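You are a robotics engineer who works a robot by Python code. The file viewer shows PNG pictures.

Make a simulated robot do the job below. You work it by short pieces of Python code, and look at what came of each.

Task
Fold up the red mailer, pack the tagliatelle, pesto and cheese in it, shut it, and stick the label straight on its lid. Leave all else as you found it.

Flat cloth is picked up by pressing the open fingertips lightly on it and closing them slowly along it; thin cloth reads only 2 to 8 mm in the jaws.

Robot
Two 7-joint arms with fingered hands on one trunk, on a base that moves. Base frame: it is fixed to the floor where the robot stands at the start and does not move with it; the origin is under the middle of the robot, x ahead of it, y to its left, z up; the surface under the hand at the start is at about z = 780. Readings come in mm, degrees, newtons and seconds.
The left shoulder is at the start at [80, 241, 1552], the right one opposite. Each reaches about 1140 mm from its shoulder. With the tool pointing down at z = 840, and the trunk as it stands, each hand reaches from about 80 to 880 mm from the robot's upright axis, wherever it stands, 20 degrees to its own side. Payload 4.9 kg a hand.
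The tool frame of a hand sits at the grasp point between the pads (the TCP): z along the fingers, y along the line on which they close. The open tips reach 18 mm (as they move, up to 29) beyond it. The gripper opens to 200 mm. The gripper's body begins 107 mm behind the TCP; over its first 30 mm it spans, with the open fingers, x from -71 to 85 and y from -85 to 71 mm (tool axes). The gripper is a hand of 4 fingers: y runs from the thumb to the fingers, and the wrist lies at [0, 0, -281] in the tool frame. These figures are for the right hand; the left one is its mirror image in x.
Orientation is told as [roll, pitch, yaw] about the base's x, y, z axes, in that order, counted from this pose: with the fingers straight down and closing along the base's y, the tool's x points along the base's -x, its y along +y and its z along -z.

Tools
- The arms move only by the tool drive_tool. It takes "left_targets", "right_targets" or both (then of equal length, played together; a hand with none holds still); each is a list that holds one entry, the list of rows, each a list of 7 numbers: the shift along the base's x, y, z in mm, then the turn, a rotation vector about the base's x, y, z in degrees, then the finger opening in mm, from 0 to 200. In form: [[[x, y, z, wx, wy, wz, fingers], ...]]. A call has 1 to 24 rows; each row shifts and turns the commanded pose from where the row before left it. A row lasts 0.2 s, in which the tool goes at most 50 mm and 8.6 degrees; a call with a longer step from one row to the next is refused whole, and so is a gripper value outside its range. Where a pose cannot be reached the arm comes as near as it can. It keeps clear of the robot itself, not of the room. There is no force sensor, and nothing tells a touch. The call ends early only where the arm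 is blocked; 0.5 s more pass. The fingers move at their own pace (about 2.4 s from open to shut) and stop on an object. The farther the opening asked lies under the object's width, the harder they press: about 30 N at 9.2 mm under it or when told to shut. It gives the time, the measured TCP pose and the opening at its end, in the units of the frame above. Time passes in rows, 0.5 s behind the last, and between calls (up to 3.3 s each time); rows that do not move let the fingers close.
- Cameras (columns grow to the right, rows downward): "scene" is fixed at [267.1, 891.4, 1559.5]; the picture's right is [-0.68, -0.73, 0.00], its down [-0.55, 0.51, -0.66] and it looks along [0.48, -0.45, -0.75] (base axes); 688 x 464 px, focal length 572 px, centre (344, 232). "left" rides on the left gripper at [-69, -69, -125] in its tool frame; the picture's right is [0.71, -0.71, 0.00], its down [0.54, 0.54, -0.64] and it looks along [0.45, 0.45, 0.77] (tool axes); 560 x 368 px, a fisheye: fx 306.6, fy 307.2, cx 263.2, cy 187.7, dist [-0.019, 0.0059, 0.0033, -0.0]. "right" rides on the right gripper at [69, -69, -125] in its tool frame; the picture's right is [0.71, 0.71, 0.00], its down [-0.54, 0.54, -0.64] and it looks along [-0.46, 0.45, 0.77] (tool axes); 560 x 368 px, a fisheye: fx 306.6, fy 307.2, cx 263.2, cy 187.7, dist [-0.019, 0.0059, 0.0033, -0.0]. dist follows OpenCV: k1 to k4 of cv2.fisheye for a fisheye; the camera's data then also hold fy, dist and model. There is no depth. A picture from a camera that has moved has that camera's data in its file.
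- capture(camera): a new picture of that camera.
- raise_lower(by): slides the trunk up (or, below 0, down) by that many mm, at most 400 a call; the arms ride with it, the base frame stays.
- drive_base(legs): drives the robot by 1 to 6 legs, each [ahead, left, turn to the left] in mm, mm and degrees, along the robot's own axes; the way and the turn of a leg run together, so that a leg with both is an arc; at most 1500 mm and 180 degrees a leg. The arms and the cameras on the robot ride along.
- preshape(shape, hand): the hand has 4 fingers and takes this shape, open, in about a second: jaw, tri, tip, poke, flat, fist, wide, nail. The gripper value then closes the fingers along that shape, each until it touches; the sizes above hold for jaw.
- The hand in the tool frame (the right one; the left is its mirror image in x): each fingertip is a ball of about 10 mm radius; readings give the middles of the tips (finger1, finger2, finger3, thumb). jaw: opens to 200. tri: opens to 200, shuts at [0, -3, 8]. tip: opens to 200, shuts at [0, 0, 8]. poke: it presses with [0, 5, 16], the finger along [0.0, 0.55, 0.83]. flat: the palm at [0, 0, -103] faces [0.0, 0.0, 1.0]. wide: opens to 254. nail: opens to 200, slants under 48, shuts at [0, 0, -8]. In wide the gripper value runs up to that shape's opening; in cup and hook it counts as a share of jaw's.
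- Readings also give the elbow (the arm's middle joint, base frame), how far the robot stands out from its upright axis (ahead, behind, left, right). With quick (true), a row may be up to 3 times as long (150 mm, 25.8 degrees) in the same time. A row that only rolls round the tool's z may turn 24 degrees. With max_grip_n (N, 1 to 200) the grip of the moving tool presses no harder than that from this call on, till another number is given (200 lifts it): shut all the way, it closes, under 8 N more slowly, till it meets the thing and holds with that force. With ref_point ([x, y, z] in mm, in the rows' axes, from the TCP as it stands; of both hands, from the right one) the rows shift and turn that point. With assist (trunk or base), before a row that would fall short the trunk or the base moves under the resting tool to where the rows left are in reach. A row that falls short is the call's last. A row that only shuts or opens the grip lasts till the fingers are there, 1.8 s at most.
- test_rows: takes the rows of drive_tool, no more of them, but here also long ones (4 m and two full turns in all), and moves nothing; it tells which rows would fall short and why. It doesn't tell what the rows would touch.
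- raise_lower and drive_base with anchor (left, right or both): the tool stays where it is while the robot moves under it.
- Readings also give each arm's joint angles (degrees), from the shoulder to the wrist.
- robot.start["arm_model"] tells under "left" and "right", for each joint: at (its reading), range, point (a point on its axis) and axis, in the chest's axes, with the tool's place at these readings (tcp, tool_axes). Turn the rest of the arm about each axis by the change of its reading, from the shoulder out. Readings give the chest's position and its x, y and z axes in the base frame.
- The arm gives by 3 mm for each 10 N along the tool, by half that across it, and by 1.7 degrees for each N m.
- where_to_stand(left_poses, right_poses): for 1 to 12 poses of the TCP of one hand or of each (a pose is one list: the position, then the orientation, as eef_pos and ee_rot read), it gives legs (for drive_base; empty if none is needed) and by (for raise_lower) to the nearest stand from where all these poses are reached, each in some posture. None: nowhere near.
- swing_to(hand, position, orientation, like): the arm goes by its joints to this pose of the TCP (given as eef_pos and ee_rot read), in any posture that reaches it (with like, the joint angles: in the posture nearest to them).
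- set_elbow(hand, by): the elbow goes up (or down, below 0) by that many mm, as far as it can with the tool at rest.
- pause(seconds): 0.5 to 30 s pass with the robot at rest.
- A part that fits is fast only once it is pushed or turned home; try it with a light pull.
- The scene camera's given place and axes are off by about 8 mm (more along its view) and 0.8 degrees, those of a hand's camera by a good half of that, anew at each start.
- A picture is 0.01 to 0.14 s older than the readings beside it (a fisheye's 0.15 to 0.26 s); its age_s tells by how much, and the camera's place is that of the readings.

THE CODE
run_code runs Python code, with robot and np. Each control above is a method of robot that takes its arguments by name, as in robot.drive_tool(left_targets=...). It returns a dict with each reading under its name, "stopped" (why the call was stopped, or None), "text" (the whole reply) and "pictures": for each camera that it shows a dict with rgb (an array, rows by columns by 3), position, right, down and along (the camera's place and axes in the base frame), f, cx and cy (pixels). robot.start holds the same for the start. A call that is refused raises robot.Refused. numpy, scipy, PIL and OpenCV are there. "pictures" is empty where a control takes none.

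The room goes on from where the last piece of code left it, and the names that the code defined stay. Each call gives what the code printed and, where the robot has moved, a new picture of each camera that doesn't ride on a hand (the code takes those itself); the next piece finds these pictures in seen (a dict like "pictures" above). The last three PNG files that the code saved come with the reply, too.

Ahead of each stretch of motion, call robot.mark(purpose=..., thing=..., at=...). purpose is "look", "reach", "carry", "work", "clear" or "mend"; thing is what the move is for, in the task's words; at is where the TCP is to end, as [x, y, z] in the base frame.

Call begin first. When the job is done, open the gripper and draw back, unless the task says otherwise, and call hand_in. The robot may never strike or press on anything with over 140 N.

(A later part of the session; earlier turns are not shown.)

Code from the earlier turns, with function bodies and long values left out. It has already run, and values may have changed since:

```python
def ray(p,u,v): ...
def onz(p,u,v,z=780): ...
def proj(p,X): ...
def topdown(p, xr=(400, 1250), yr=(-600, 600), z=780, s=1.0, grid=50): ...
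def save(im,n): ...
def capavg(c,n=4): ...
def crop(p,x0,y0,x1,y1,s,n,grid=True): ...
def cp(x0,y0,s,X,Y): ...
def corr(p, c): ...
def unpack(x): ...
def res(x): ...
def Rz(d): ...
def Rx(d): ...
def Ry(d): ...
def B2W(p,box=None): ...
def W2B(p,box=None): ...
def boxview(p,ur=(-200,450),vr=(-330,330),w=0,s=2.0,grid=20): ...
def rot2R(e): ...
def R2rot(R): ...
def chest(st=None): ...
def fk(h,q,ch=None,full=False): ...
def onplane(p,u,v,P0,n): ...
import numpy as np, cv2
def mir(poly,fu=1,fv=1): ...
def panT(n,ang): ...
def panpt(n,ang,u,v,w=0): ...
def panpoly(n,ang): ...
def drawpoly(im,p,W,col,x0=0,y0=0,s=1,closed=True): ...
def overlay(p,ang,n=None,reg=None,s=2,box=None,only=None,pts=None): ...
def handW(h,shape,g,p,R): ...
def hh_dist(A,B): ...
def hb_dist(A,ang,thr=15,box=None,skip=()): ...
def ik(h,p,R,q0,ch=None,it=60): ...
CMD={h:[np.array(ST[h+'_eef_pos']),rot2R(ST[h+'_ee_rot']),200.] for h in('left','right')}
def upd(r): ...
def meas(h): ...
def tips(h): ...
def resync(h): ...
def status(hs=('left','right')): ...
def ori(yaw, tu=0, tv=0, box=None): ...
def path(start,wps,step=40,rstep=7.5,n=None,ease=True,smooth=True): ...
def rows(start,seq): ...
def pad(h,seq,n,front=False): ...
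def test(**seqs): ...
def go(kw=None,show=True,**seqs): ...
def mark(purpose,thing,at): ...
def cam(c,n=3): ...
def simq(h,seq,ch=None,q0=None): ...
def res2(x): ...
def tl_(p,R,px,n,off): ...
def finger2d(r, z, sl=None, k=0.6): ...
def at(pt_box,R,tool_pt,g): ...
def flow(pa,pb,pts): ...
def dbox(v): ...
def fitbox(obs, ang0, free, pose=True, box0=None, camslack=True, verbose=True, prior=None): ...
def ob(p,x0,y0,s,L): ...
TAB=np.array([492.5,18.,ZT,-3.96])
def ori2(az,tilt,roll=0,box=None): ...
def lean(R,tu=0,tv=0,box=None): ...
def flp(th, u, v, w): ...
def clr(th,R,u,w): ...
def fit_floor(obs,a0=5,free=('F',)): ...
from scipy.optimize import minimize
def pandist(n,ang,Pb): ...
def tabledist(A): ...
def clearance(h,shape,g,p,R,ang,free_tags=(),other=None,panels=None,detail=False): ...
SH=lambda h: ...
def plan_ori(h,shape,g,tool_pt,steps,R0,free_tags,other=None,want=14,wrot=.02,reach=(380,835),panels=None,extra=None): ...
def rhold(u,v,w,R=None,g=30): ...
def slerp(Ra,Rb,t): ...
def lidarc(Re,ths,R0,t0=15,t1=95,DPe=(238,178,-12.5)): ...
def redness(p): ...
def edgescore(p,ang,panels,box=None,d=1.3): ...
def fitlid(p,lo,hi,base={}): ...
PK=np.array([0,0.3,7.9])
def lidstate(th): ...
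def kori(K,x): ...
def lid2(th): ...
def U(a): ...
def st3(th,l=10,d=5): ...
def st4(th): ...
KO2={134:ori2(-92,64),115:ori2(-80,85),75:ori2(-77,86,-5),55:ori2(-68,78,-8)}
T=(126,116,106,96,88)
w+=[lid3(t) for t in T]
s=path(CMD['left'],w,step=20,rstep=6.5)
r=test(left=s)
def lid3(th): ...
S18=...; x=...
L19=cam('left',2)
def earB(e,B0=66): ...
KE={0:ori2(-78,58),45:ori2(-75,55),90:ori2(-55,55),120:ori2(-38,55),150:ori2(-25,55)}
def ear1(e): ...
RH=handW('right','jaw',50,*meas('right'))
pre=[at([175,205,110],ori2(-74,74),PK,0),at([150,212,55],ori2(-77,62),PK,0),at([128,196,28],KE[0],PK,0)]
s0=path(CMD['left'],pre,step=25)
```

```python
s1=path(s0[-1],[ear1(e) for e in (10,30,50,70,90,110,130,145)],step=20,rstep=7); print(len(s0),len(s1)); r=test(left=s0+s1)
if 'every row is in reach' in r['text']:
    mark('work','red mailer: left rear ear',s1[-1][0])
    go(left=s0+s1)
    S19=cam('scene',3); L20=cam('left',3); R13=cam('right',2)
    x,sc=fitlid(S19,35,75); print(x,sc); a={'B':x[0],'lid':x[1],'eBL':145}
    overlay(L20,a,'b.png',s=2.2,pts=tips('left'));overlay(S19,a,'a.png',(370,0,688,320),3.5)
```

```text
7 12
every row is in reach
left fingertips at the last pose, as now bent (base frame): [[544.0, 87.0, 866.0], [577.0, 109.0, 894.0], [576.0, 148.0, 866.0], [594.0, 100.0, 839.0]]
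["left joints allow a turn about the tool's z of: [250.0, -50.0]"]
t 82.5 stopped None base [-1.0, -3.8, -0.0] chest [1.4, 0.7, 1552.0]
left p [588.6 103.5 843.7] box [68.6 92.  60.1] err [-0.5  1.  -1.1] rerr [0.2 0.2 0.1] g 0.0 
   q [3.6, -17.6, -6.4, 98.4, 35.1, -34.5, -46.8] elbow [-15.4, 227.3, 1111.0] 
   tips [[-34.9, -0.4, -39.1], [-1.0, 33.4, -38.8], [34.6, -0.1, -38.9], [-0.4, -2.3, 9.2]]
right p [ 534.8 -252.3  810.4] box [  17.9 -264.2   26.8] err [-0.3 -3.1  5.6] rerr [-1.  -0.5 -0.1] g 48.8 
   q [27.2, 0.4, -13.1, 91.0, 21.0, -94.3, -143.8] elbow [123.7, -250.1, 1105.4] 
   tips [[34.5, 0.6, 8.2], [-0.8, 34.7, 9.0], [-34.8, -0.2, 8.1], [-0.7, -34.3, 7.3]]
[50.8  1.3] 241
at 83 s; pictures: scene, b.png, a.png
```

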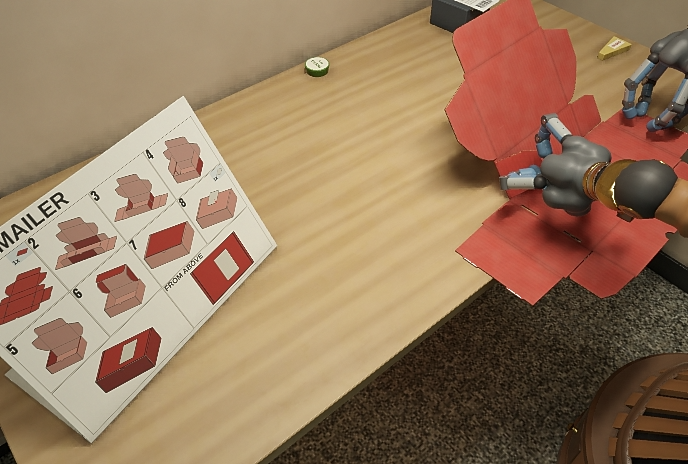

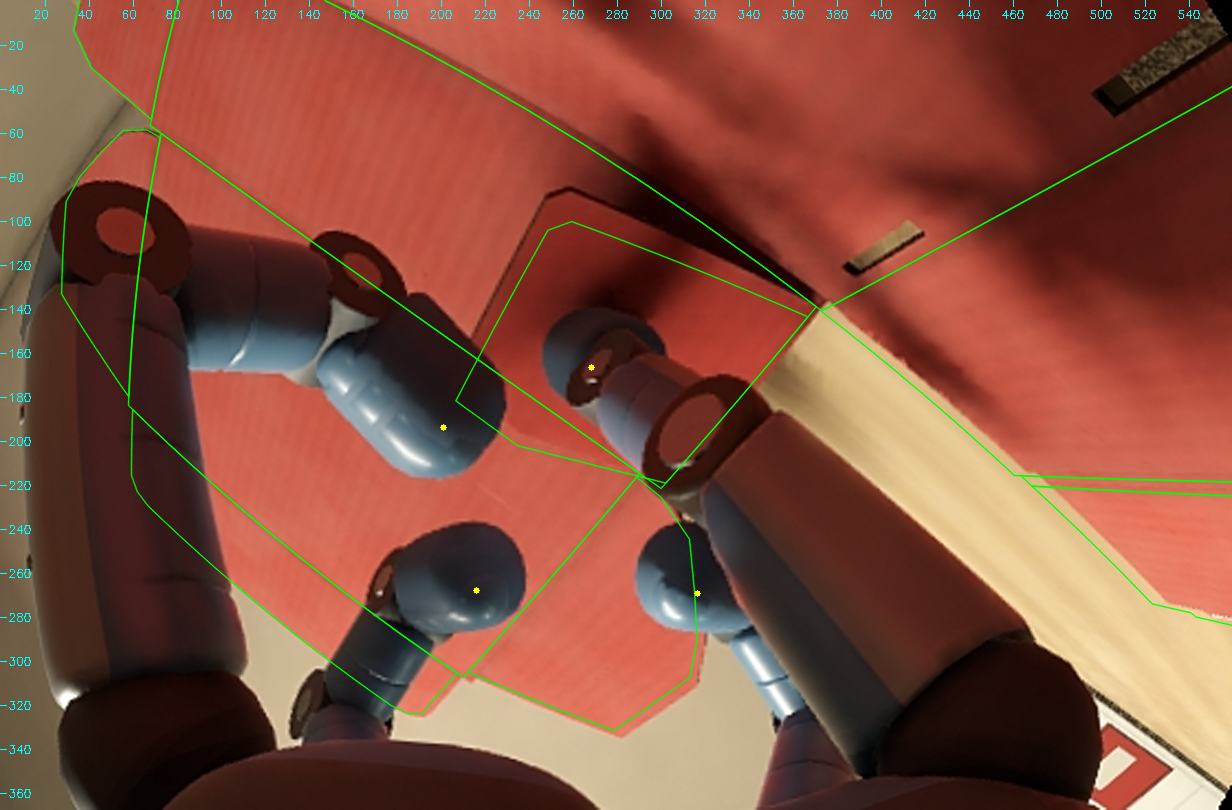

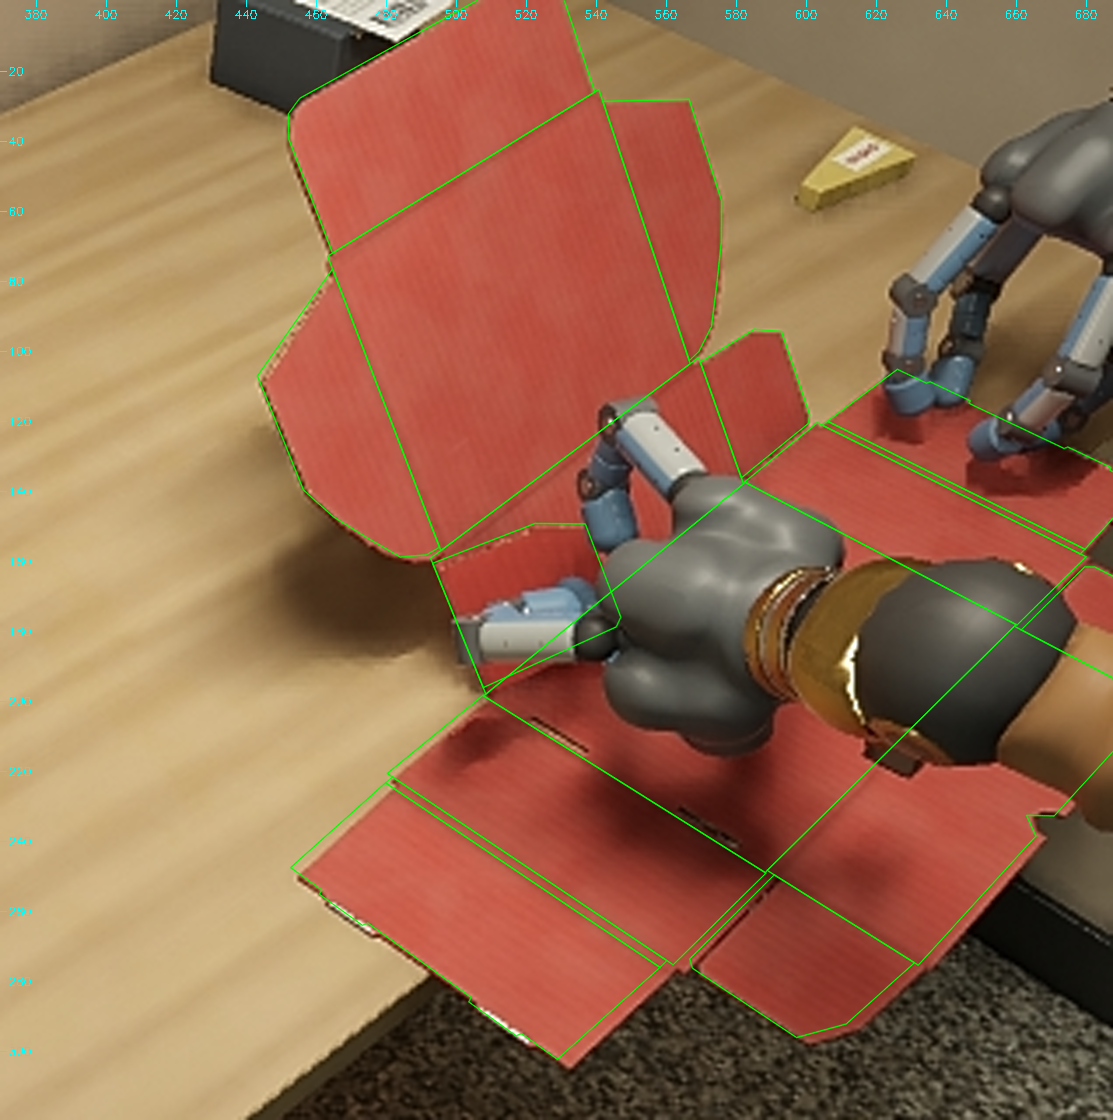

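```python
o=ob(S19,370,0,3.5,[('iL',(-80,303.6),569,1068),('iL',(80,303.6),297,877),('oL',(-86.9,216.8),683,974),('eFL',(-150.5,211.7),809,1043),('eFL',(-162.9,187.4),858,1029),('F',(-168,130.3),927,969),('F',(-168,11.4),1046,838),('floor',(45.4,126.5),560,735),('floor',(-45.4,126.5),708,828),('floor',(45.4,-126.5),801,520),('floor',(-88,-130.7),1021,630)])
BOX,_=fitbox(o,{},[])
ANG={'B':66,'lid':2,'eBL':77}
resync('left'); VL=85; RLf=ori2(0,50)
sL=path(CMD['left'],[at([40,92,62],ori2(-22,54),PK,0),at([-10,100,68],ori2(-16,52),PK,0),at([-120,95,62],ori2(-5,50),PK,0),at([-190,VL+3,28],RLf,PK,0),at([-196,VL,-8],RLf,PK,0),at([-178,VL,-21],RLf,PK,0),at([-157,VL,-18],RLf,PK,0)],step=32)
Rh=ori(45)
sR=path(CMD['right'],[[CMD['right'][0]+[0,2,32],lean(ori(45),tv=18),48],[B2W([25,-150,70]),lean(ori(45),tv=6),42],[B2W([42,-66,42]),Rh,40],[B2W([44,-60,25]),Rh,40]],step=32)
sR+=path(sR[-1],[[B2W([44,-60,12.5]),Rh,40]],step=6,ease=False)
n=max(len(sL),len(sR)); sL=pad('left',sL,n); sR=pad('right',sR,n,True); print(n,len(sR))
r=test(left=sL,right=sR)
for a,b in zip(sL,sR): print(W2B(a[0]+a[1]@PK).round(0),W2B(b[0]).round(0),clearance('right','jaw',round(b[2]),b[0],b[1],ANG,(),handW('left','poke',0,a[0],a[1]),detail=14),clearance('left','poke',0,a[0],a[1],ANG,(),detail=10))
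```

```text
box [515.83  12.55 783.6    0.15] {} sd [0.42 0.45 0.12] rms 0.6 max 1.9
13 13
every row is in reach
left fingertips at the last pose, as now bent (base frame): [[322.0, 62.0, 795.0], [344.0, 97.0, 822.0], [322.0, 131.0, 796.0], [358.0, 97.0, 763.0]]
right fingertips at the last pose, as now bent (base frame): [[535.0, -74.0, 788.0], [534.0, -25.0, 788.0], [583.0, -25.0, 787.0], [583.0, -74.0, 788.0]]
[64. 89. 58.] [  19. -261.   39.] {'iR': (12.7, 7)} {'eBL': (-7.5, 22)}
[35. 93. 63.] [  19. -257.   56.] {} {'eBL': (3.5, 21)}
[ 5. 99. 67.] [  20. -236.   63.] {} {}
[-25. 100.  68.] [  21. -203.   67.] {} {}
[-55.  99.  67.] [  24. -167.   70.] {} {}
[-86.  97.  65.] [  26. -138.   69.] {} {}
[-115.   95.   62.] [  32. -107.   63.] {} {}
[-147.   93.   56.] [ 38. -80.  53.] {} {}
[-177.   90.   42.] [ 43. -63.  37.] {} {}
[-192.   87.   22.] [ 44. -60.  25.] {'floor': (7.0, 7), 'B': (10.6, 31), 'table': (9.3, 7)} {}
[-196.   85.   -9.] [ 44. -60.  21.] {'floor': (2.8, 7), 'B': (8.9, 31), 'table': (5.1, 7)} {}
[-169.   85.  -21.] [ 44. -60.  17.] {'floor': (-1.3, 7), 'B': (7.2, 31), 'table': (1.0, 7)} {'F': (5.6, 37)}
[-157.   85.  -18.] [ 44. -60.  12.] {'floor': (-5.5, 7), 'B': (5.5, 31), 'table': (-3.2, 7)} {'F': (1.4, 32)}
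at 83 s; pictures: scene
```

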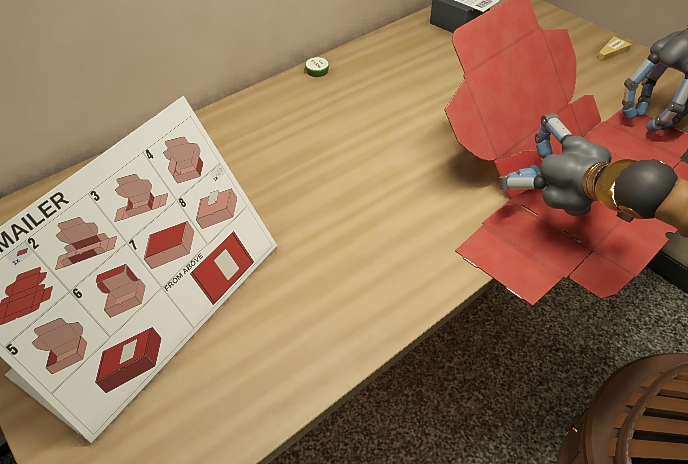

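```python
sR=[list(CMD['right'])]*3+sR
mark('reach','red mailer: under the front wall',sL[-1][0])
go(left=sL,right=sR); print(W2B(tips('left')),W2B(tips('right')))
S20=cam('scene',3); L21=cam('left',2); R14=cam('right',2)
x,sc=fitlid(S20,50,80); print(x,sc); ANG.update(B=x[0],lid=x[1])
overlay(S20,ANG,'a.png',(400,0,688,320),4); overlay(R14,ANG,'c.png',s=2)
```

```text
["left joints allow a turn about the tool's z of: [280.0, -20.0]", "right joints allow a turn about the tool's z of: [280.0, -120.0]"]
t 89.4 stopped None base [-1.0, -3.8, -0.0] chest [-0.4, 0.1, 1553.5]
left p [351.   95.9 770.7] box [-164.6   83.8  -12.9] err [-1.4 -1.2  0.3] rerr [ 0.1  0.  -0.2] g 0.0 
   q [-15.0, -37.4, -15.9, 99.2, -66.3, -30.1, 73.9] elbow [-155.1, 294.2, 1173.8] 
   tips [[-34.9, -0.4, -39.1], [-1.0, 33.4, -38.8], [34.6, -0.1, -38.9], [0.1, 0.1, 8.0]]
right p [559.6 -49.6 802.4] box [ 43.6 -62.3  18.8] err [-0.4 -2.3  6.3] rerr [-0.3 -0.  -0.1] g 40.5 
   q [5.4, 9.1, -32.0, 83.3, 4.7, -91.1, -108.6] elbow [186.3, -230.7, 1117.0] 
   tips [[28.7, 0.1, 7.5], [-0.1, 29.7, 7.6], [-29.2, -0.5, 8.1], [-0.2, -28.8, 7.6]]
[[-194.91   48.93   11.87]
 [-172.86   82.72   37.62]
 [-194.37  118.43   12.09]
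 [-158.41   83.88  -17.97]] [[ 23.22 -82.51  11.4 ]
 [ 22.69 -41.22  11.1 ]
 [ 64.62 -42.04  10.6 ]
 [ 64.09 -82.55  11.3 ]]
[51.2  0.8] 274
at 89 s; pictures: scene, a.png, c.png
```

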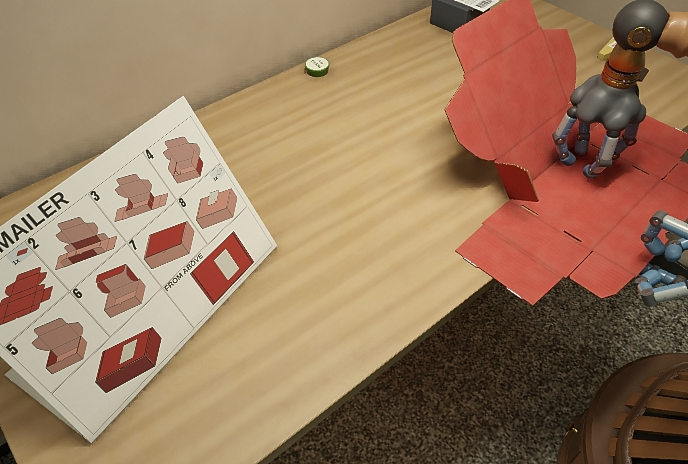

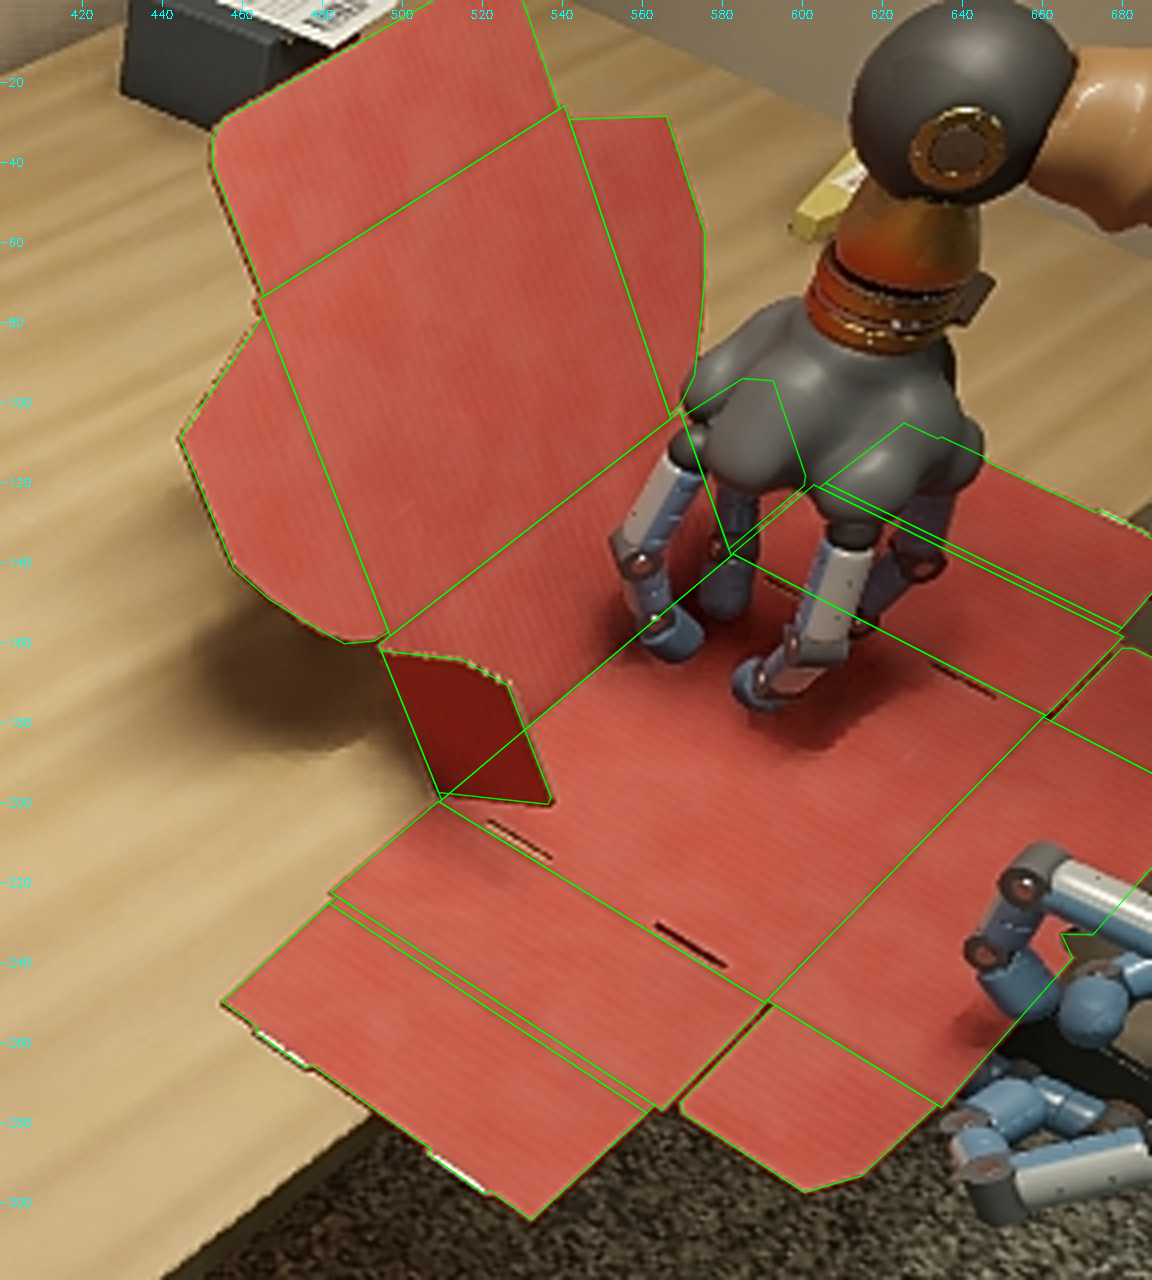

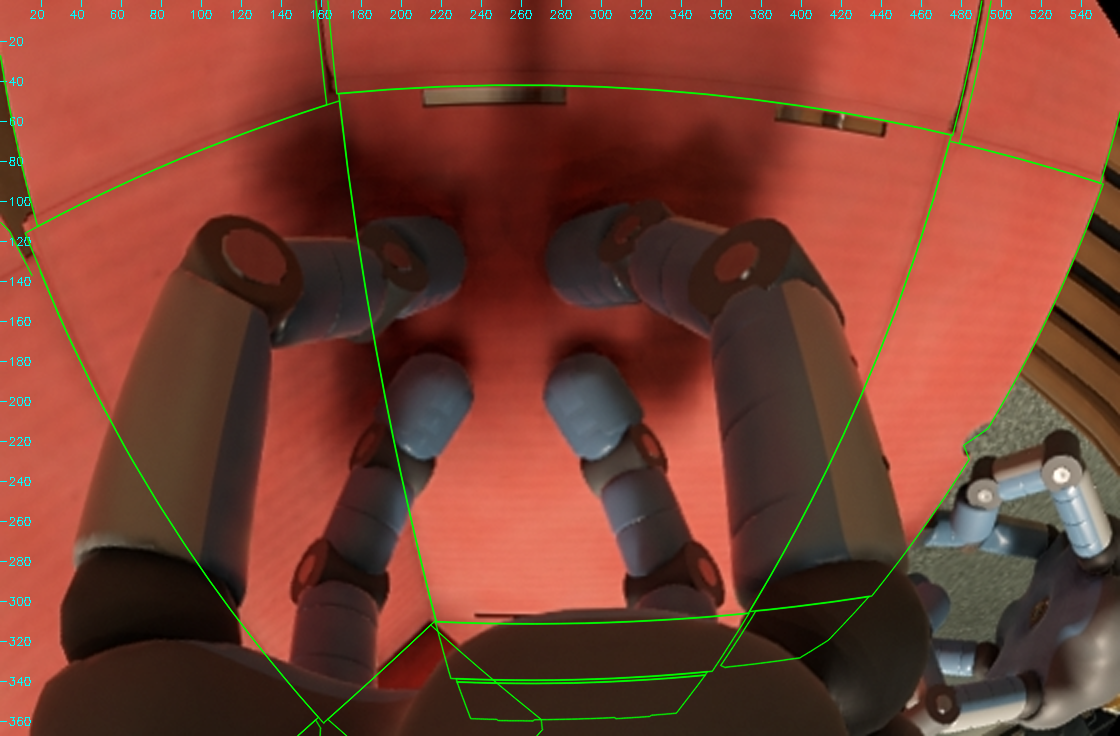

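```python
resync('left'); ANG.update(B=51.2,lid=1)
RH=handW('right','jaw',40,*meas('right'))
KF={0:CMD['left'][1],90:ori2(0,50),143:ori2(-8,42)}
def fr(th,u=-155,v=88): return at(panpt('F',{'F':th},u,v,-12.3),kori(KF,th),PK,0)
T=(0,12,30,50,70,90,110,128,143)
for th in T:
    a=fr(th); print(th,W2B(a[0]+a[1]@PK).round(0),clearance('left','poke',0,a[0],a[1],{**ANG,'F':th},(32,37),RH,detail=15),clearance('right','jaw',40,*meas('right'),{**ANG,'F':th},(),detail=20,panels=['F','eFR']))
s=path(CMD['left'],[fr(t) for t in T[1:]],step=16); print(len(s)); r=test(left=s)
if 'every row is in reach' in r['text']:
    mark('work','red mailer: front wall',s[-1][0])
    go(left=s)
    S21=cam('scene',3); L22=cam('left',2); R15=cam('right',2); a={**ANG,'F':143}
    overlay(S21,a,'a.png',(400,0,688,320),4); overlay(R15,a,'c.png',s=2); overlay(L22,a,'b.png',s=2)
```

```text
0 [-155.   88.  -12.] {'F': (2.0, 31), 'eFL': (13.4, 21)} {'table': (3.0, 27)}
12 [-156.   88.    2.] {'F': (5.3, 31), 'eFL': (14.6, 21)} {'table': (3.0, 27)}
30 [-152.   88.   24.] {'F': (10.6, 31)} {'table': (3.0, 27)}
50 [-140.   88.   45.] {} {'table': (3.0, 27)}
70 [-121.   88.   61.] {} {'table': (3.0, 27)}
90 [-98.  88.  69.] {} {'table': (3.0, 27)}
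110 [-74.  88.  69.] {} {'table': (3.0, 27)}
128 [-53.  88.  62.] {} {'table': (3.0, 27)}
143 [-38.  88.  51.] {} {'F': (10.4, 11), 'table': (3.0, 27)}
13
every row is in reach
left fingertips at the last pose, as now bent (base frame): [[442.0, 71.0, 869.0], [472.0, 102.0, 892.0], [452.0, 139.0, 869.0], [478.0, 101.0, 834.0]]
["left joints allow a turn about the tool's z of: [250.0, -100.0]"]
t 92.5 stopped None base [-1.0, -3.8, -0.0] chest [2.1, 1.4, 1550.8]
left p [472.  101.3 842.5] box [-43.6  88.9  58.9] err [0.2 0.1 1.9] rerr [-0.2 -0.2 -0.3] g 0.0 
   q [-32.4, -27.9, 1.8, 111.8, -20.2, -46.0, 32.3] elbow [-63.0, 333.4, 1136.4] 
   tips [[-34.9, -0.4, -39.1], [-1.0, 33.4, -38.8], [34.6, -0.1, -38.9], [-0.6, 4.3, 5.5]]
right p [562.1 -48.2 802.3] box [ 46.1 -60.9  18.7] err [ 2.1 -0.9  6.2] rerr [-0.1 -0.1 -0.2] g 40.1 
   q [7.9, 9.5, -35.1, 83.4, 5.3, -91.1, -107.9] elbow [187.0, -229.6, 1116.2] 
   tips [[30.0, 0.8, 8.5], [-0.8, 29.4, 7.8], [-30.1, 0.0, 9.2], [0.1, -30.1, 7.8]]
at 92 s; pictures: scene, a.png, c.png, b.png
```

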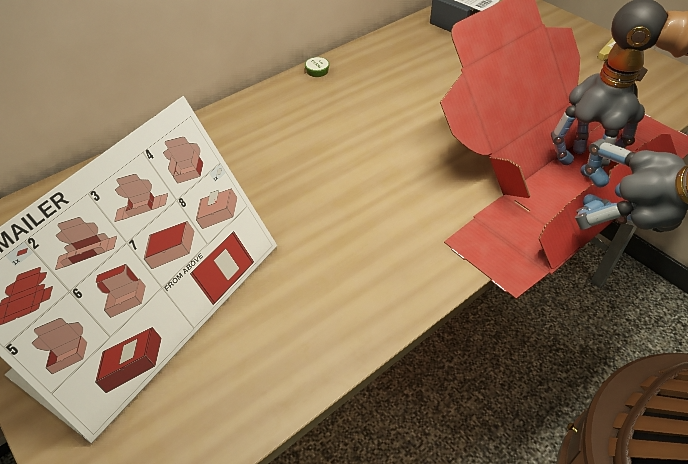

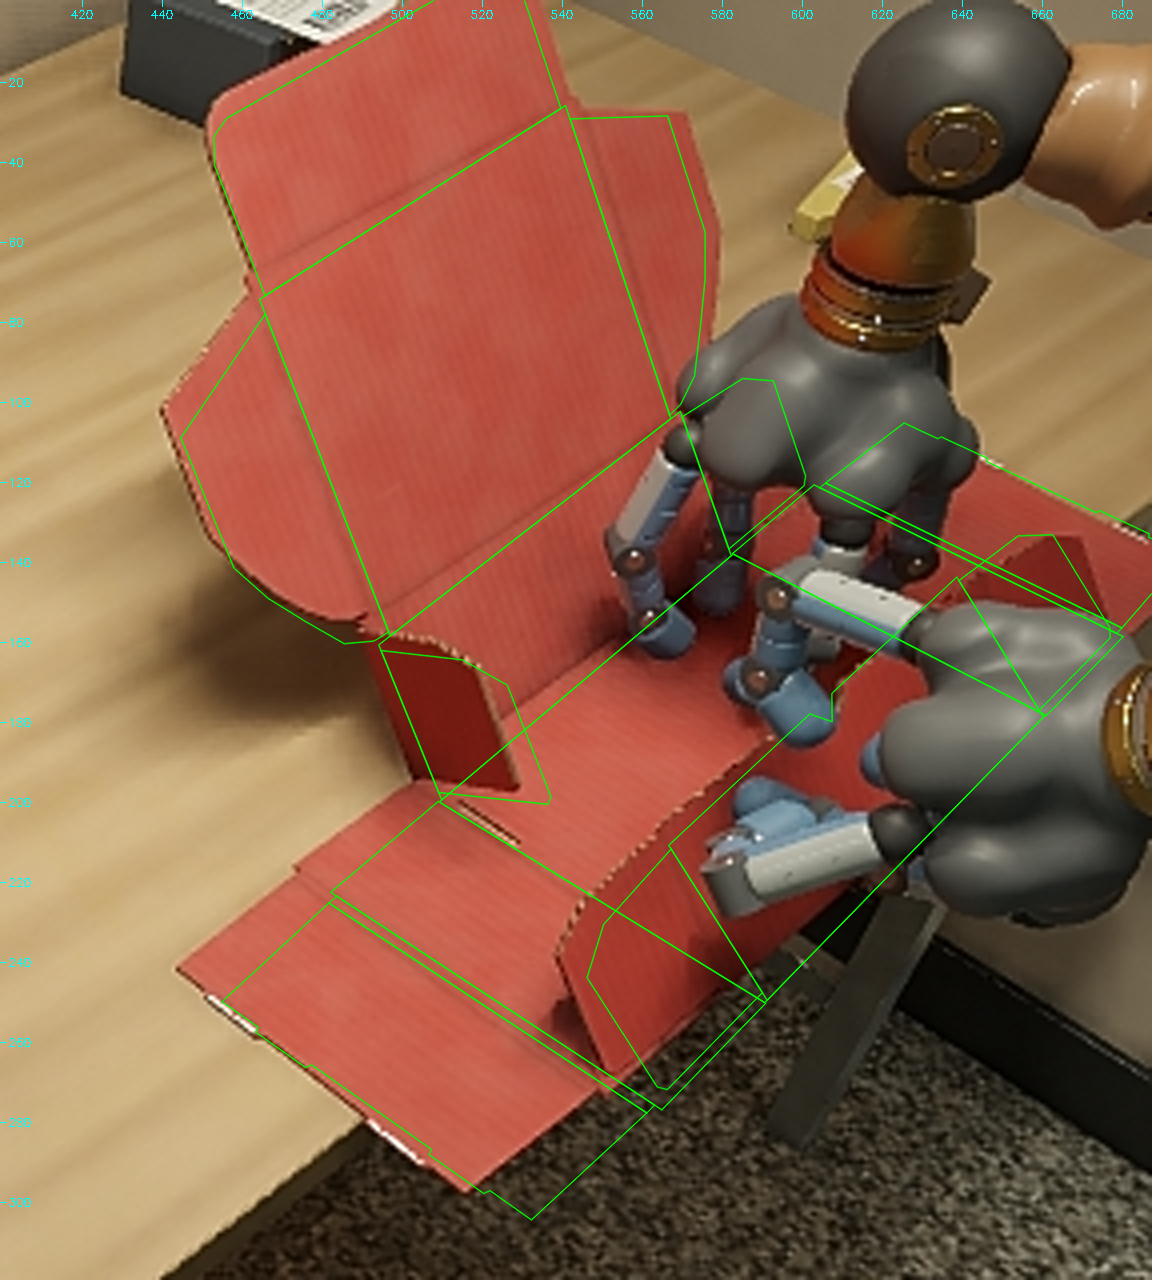

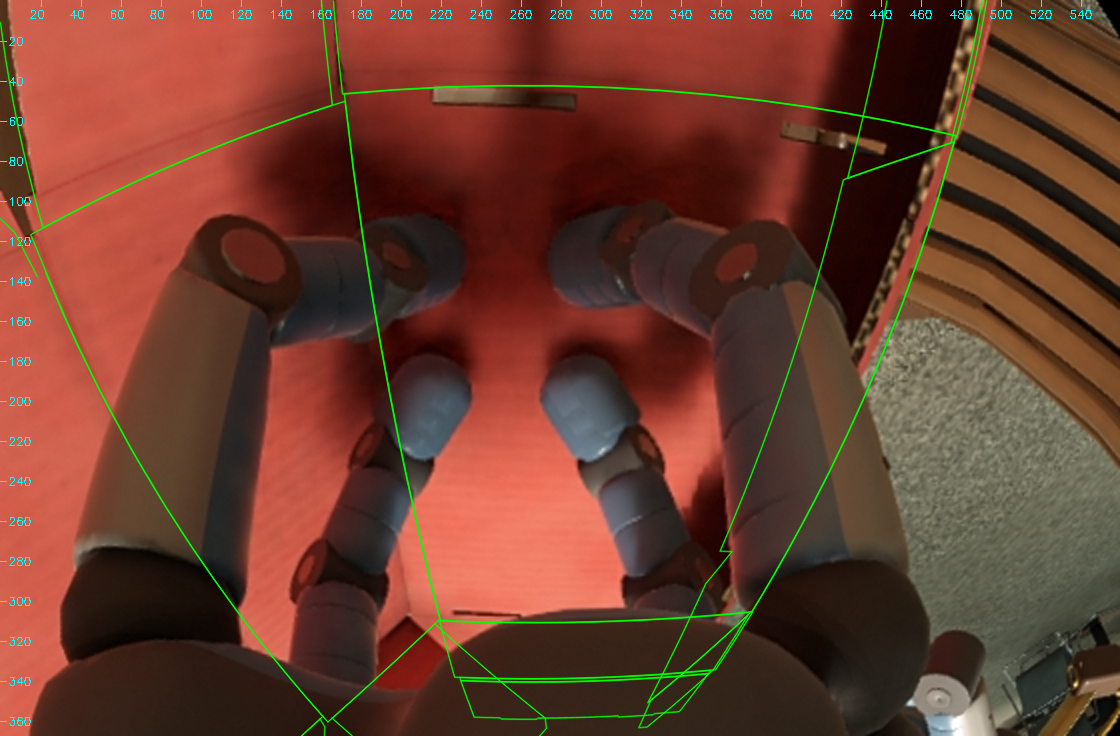

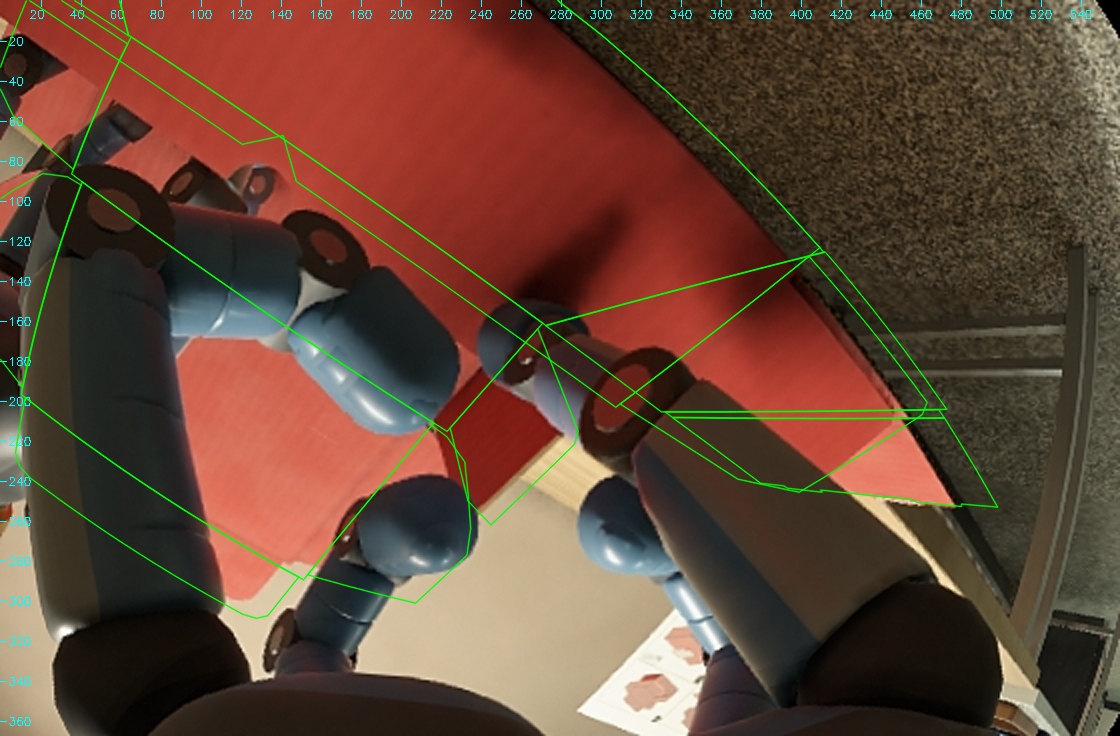

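```python
o=ob(S21,400,0,4,[('iL',(-80,303.6),467,1191),('iL',(80,303.6),176,969),('oL',(86.9,216.8),294,868),('floor',(45.4,126.5),489,820),('eFL',(-150.5,211.7,-1),556,957),('eFR',(-150.5,-211.7,-1),1077,537),('dL',(304.2,195.6),162,408),('dR',(304.2,-195.6),685,113),('eBL',(92,211,-1),519,790)])
o+=ob(R15,0,0,2,[('floor',(45.4,-126.5),504,98),('floor',(-45.4,-126.5),833,139)])
o+=ob(L22,0,0,2,[('iL',(-80,303.6),955,506)])
BOX,a=fitbox(o,{**ANG,'F':132},['F','B','eBL'])
R_,t_=panT('F',a); print('tip on wall',(W2B(tips('left'))[3]-t_)@R_)
print('table edge',W2B(TAB[:3]+np.outer([-300,0,300],Rz(TAB[3])[:,1])))
overlay(S21,a,'a.png',(400,0,688,320),4)
```

```text
box [523.76  15.52 783.6   -3.18] {'F': (np.float64(134.3), np.float64(0.9)), 'B': (np.float64(51.5), np.float64(0.3)), 'eBL': (np.float64(76.5), np.float64(0.9))} sd [0.49 0.5  0.11] rms 0.79 max 2.3
tip on wall [-152.71   81.58  -14.24]
table edge [[ -35.42 -299.23   -2.3 ]
 [ -31.34    0.74   -2.3 ]
 [ -27.27  300.71   -2.3 ]]
at 92 s; pictures: a.png
```

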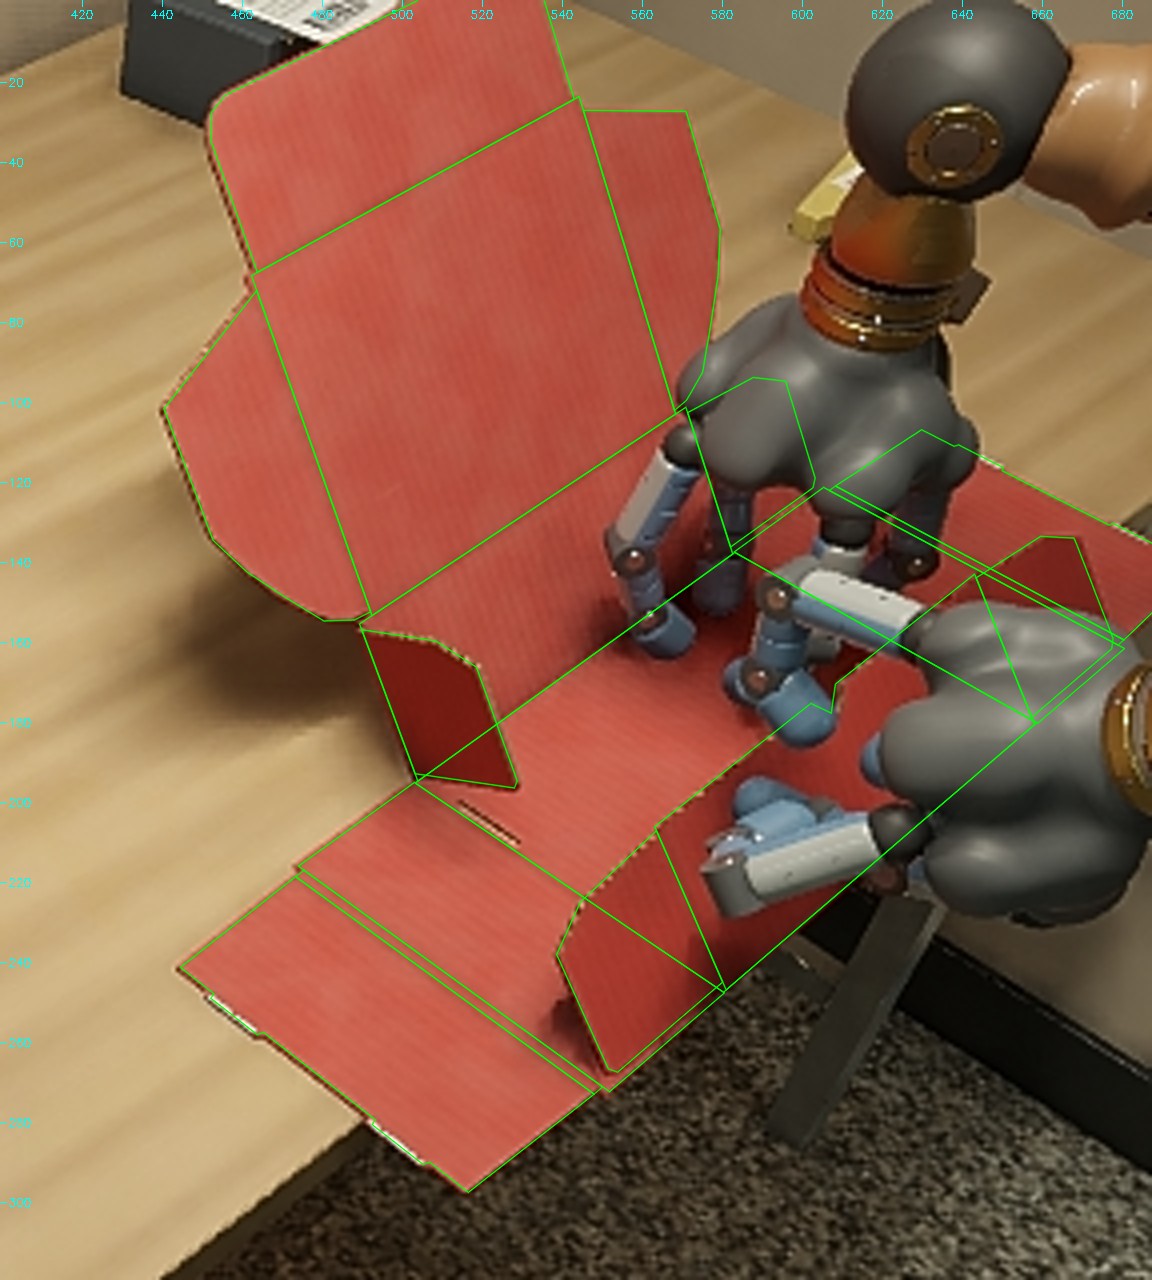

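```python
resync('left'); ANG=dict(a); ANG['F']=80
RH=handW('right','jaw',40,*meas('right'))
PKl=np.array([0,3,6.3])
KF={80:ori2(-10,48),134:CMD['left'][1],152:ori2(-8,38)}
def fr(th,u=-153,v=82,tp=PK): return at(panpt('F',{'F':th},u,v,-13),kori(KF,th),tp,0)
s0=path(CMD['left'],[fr(142,tp=PKl),fr(151,tp=PKl)],step=8)
s1=path(s0[-1],[fr(135),fr(115),fr(95,v=90),fr(78,v=110)],step=22)
def earF(e,F0=80): return {**ANG,'F':F0+np.interp(e,[0,90,120,145],[0,0,-7,-13]),'eFL':e}
KE={0:ori2(-25,45),45:ori2(-50,38),90:ori2(-78,28),120:ori2(-100,24),145:ori2(-115,22)}
def ear2(e): return at(panpt('eFL',earF(e),-134,192,-12.5),kori(KE,e),PK,0)
for e in (0,15,30,50,70,90,110,130,145):
    a_=ear2(e); print(e,W2B(a_[0]+a_[1]@PK).round(0),clearance('left','poke',0,a_[0],a_[1],earF(e),(32,37),RH,detail=15))
s2=path(s1[-1],[at([-122,150,54],ori2(-18,47),PK,0),at([-118,188,47],KE[0],PK,0)],step=25)
s3=path(s2[-1],[ear2(e) for e in (5,25,50,70,90,110,130,145)],step=18,rstep=7.5)
print(len(s0),len(s1),len(s2),len(s3)); test(left=s0+s1+s2+s3)
for a_ in s1[-2:]+s2: print(clearance('left','poke',0,a_[0],a_[1],ANG,(),detail=12))
```

```text
0 [-107.  192.   45.] {}
15 [-90. 193.  48.] {}
30 [-74. 190.  51.] {}
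50 [-55. 179.  54.] {}
70 [-41. 163.  57.] {}
90 [-33. 142.  58.] {'F': (11.4, 1), 'eFL': (10.4, 1)}
110 [-38. 121.  62.] {'F': (12.7, 1), 'eFL': (10.9, 1), 'eBL': (14.3, 20)}
130 [-50. 100.  64.] {'F': (14.2, 1), 'eFL': (11.8, 1)}
145 [-63.  86.  62.] {'F': (13.7, 1), 'eFL': (11.6, 1)}
4 6 5 15
every row is in reach
left fingertips at the last pose, as now bent (base frame): [[444.0, 138.0, 887.0], [460.0, 94.0, 900.0], [505.0, 106.0, 887.0], [466.0, 104.0, 848.0]]
{'F': (-4.3, 37)}
{'F': (0.7, 37)}
{'F': (4.7, 37), 'eFL': (7.9, 37)}
{'F': (11.9, 37), 'eFL': (10.0, 37)}
{}
{'eFL': (10.4, 37)}
{'eFL': (8.8, 37)}
at 92 s; pictures: scene
```

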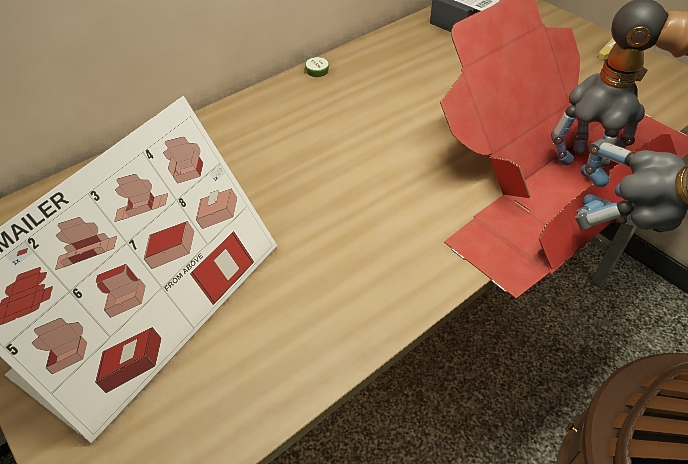

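```python
mark('work','red mailer: front wall',s0[-1][0])
go(left=s0+[s0[-1]]+s1+s2)
S22=cam('scene',3); L23=cam('left',2)
def fitang(p,base,names,panels,rng,box=None):
    import itertools
    best=max((edgescore(p,{**base,**dict(zip(names,c))},panels,box),c) for c in itertools.product(*rng))
    x0=np.array(best[1],float)
    so=minimize(lambda x:-edgescore(p,{**base,**dict(zip(names,x))},panels,box),x0,method='Nelder-Mead',options=dict(xatol=.1,fatol=.1,initial_simplex=np.vstack([x0,x0+np.eye(len(x0))*1.5])))
    return {**base,**dict(zip(names,so.x.round(1)))}
overlay(S22,ANG,'a.png',(400,0,688,320),4); overlay(L23,ANG,'b.png',s=2.2)
```

```text
["left joints allow a turn about the tool's z of: [270.0, -190.0]"]
t 96.3 stopped None base [-1.0, -3.8, -0.0] chest [1.7, 0.3, 1551.5]
left p [413.1 213.1 832.4] box [-121.5  191.1   48.8] err [ 1.8  0.6 -3.6] rerr [ 0.3 -0.1  0.4] g 0.0 
   q [-60.7, -48.7, 22.4, 112.7, -1.2, -23.9, 25.1] elbow [-59.0, 520.6, 1226.8] 
   tips [[-34.9, -0.4, -39.1], [-1.0, 33.4, -38.8], [34.6, -0.1, -38.9], [-0.8, -0.2, 8.2]]
right p [561.  -47.9 803. ] box [ 40.7 -61.3  19.4] err [ 1.  -0.6  6.9] rerr [-0.3  0.1  0.3] g 40.9 
   q [8.0, 9.5, -35.2, 83.4, 5.3, -91.2, -108.7] elbow [188.8, -232.4, 1117.6] 
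   tips [[30.8, 0.9, 7.7], [-1.6, 29.5, 7.7], [-30.1, 0.0, 9.2], [0.1, -30.1, 7.8]]
at 96 s; pictures: scene, a.png, b.png
```

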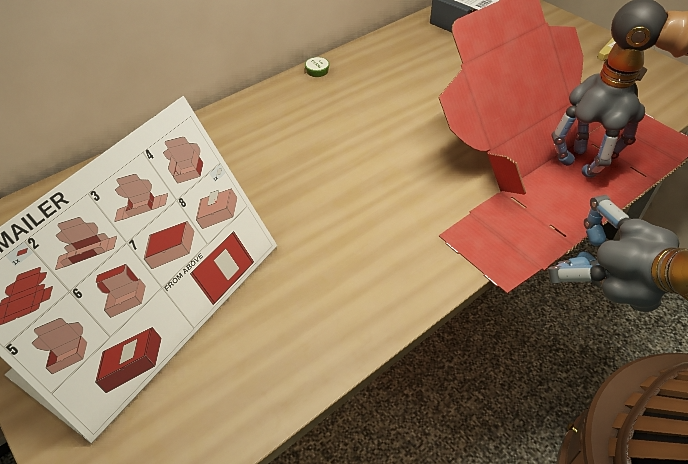

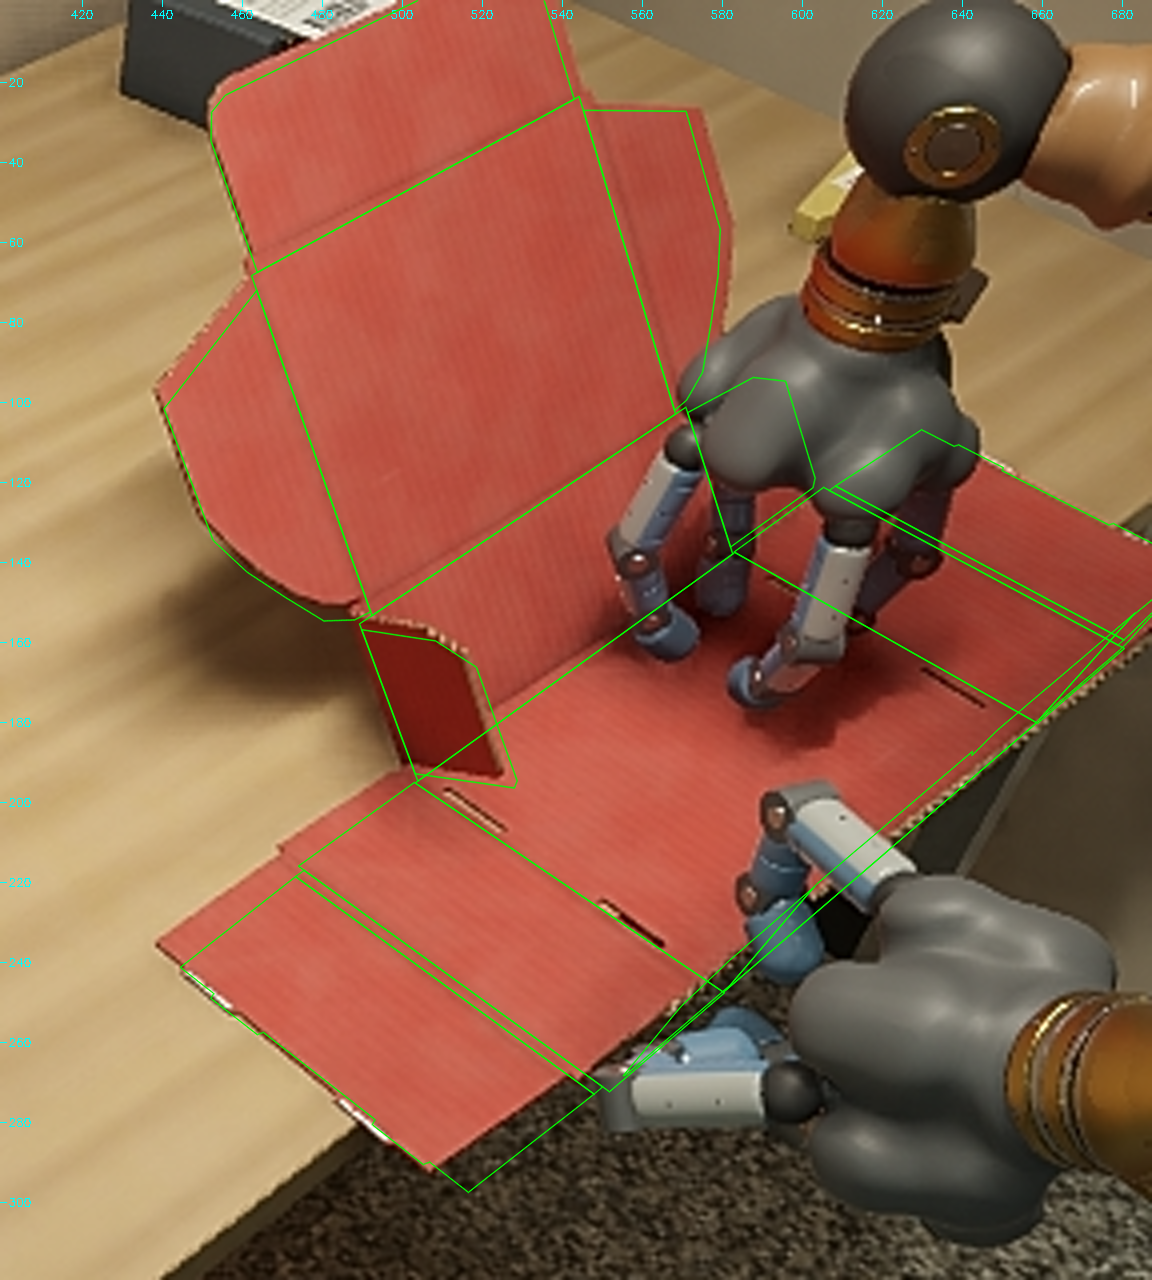

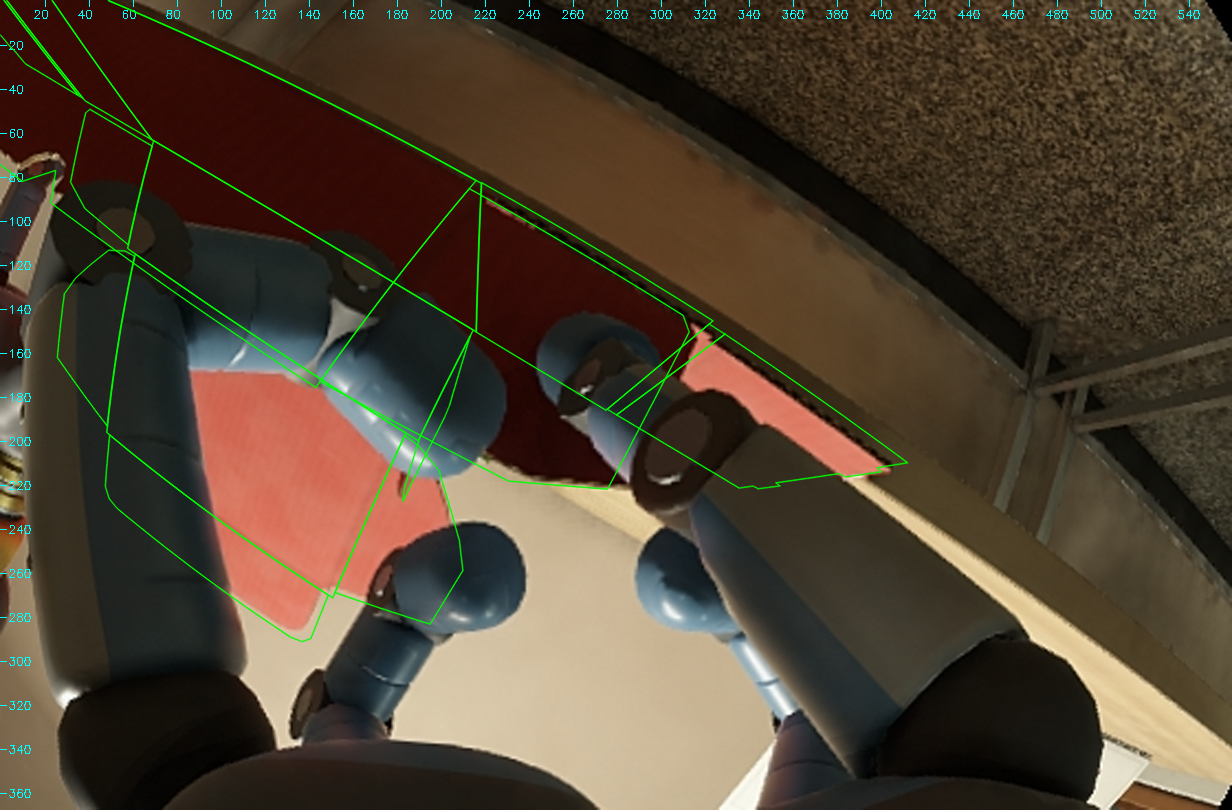

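```python
def autofit(p,ang,names=(),panels=('iL','oL','dL','dR','tuck','lid'),box=None,verbose=True,pose=True):
    b0=np.array(BOX if box is None else box,float)
    def un(x):
        b=b0.copy()
        if pose: b[[0,1,3]]+=x[:3]*[1,1,.3]
        return b,{**ang,**{n:ang.get(n,0)+x[3+i]*.7 for i,n in enumerate(names)}}
    x=np.zeros(3+len(names))
    for d,st in((6,5),(3,2.5),(1.3,1)):
        def f(x):
            b,a=un(x); return -edgescore(p,a,panels,b,d)+.02*(x@x)
        x=minimize(f,x,method='Nelder-Mead',options=dict(xatol=.1,fatol=.1,maxfev=350,initial_simplex=np.vstack([x,x+np.eye(len(x))*st]))).x
    b,a=un(x)
    if verbose: print('auto',b,{n:round(a[n],1) for n in names},round(-f(x)))
    return b,a
o=ob(S22,400,0,4,[('iL',(-80,303.6),431,1170),('iL',(80,303.6),156,945),('oL',(86.9,216.8),277,847),('floor',(45.4,126.5),476,809),('floor',(-45.4,126.5),632,923),('floor',(-45.4,-126.5),954,687),('dL',(304.2,195.6),155,394),('dR',(304.2,-195.6),703,110),('eBL',(92,211,-1),505,776)])
o+=ob(L23,0,0,2.2,[('iL',(-80,303.6),891,469),('eFL',(-162.9,187.4,-2.5),524,474),('eFL',(-92,211,-2.5),702,338)])
BOX,a=fitbox(o,{**ANG,'F':76},['F','B','eBL']); ANG=a
autofit(S22,ANG,('B',),box=[523.76,15.52,783.6,-3.18])
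overlay(L23,ANG,'b.png',s=2.2)
print(W2B(tips('left')))
```

```text
box [528.22  15.95 783.6   -5.3 ] {'F': (np.float64(72.5), np.float64(1.4)), 'B': (np.float64(51.8), np.float64(0.4)), 'eBL': (np.float64(77.8), np.float64(0.9))} sd [0.58 0.49 0.14] rms 1.08 max 3.3
auto [528.37  13.94 783.6   -5.42] {'B': np.float64(51.2)} 473
[[-172.05  163.99   75.98]
 [-136.85  185.97   99.85]
 [-145.12  228.07   76.42]
 [-127.9   182.8    42.86]]
at 96 s; pictures: b.png
```

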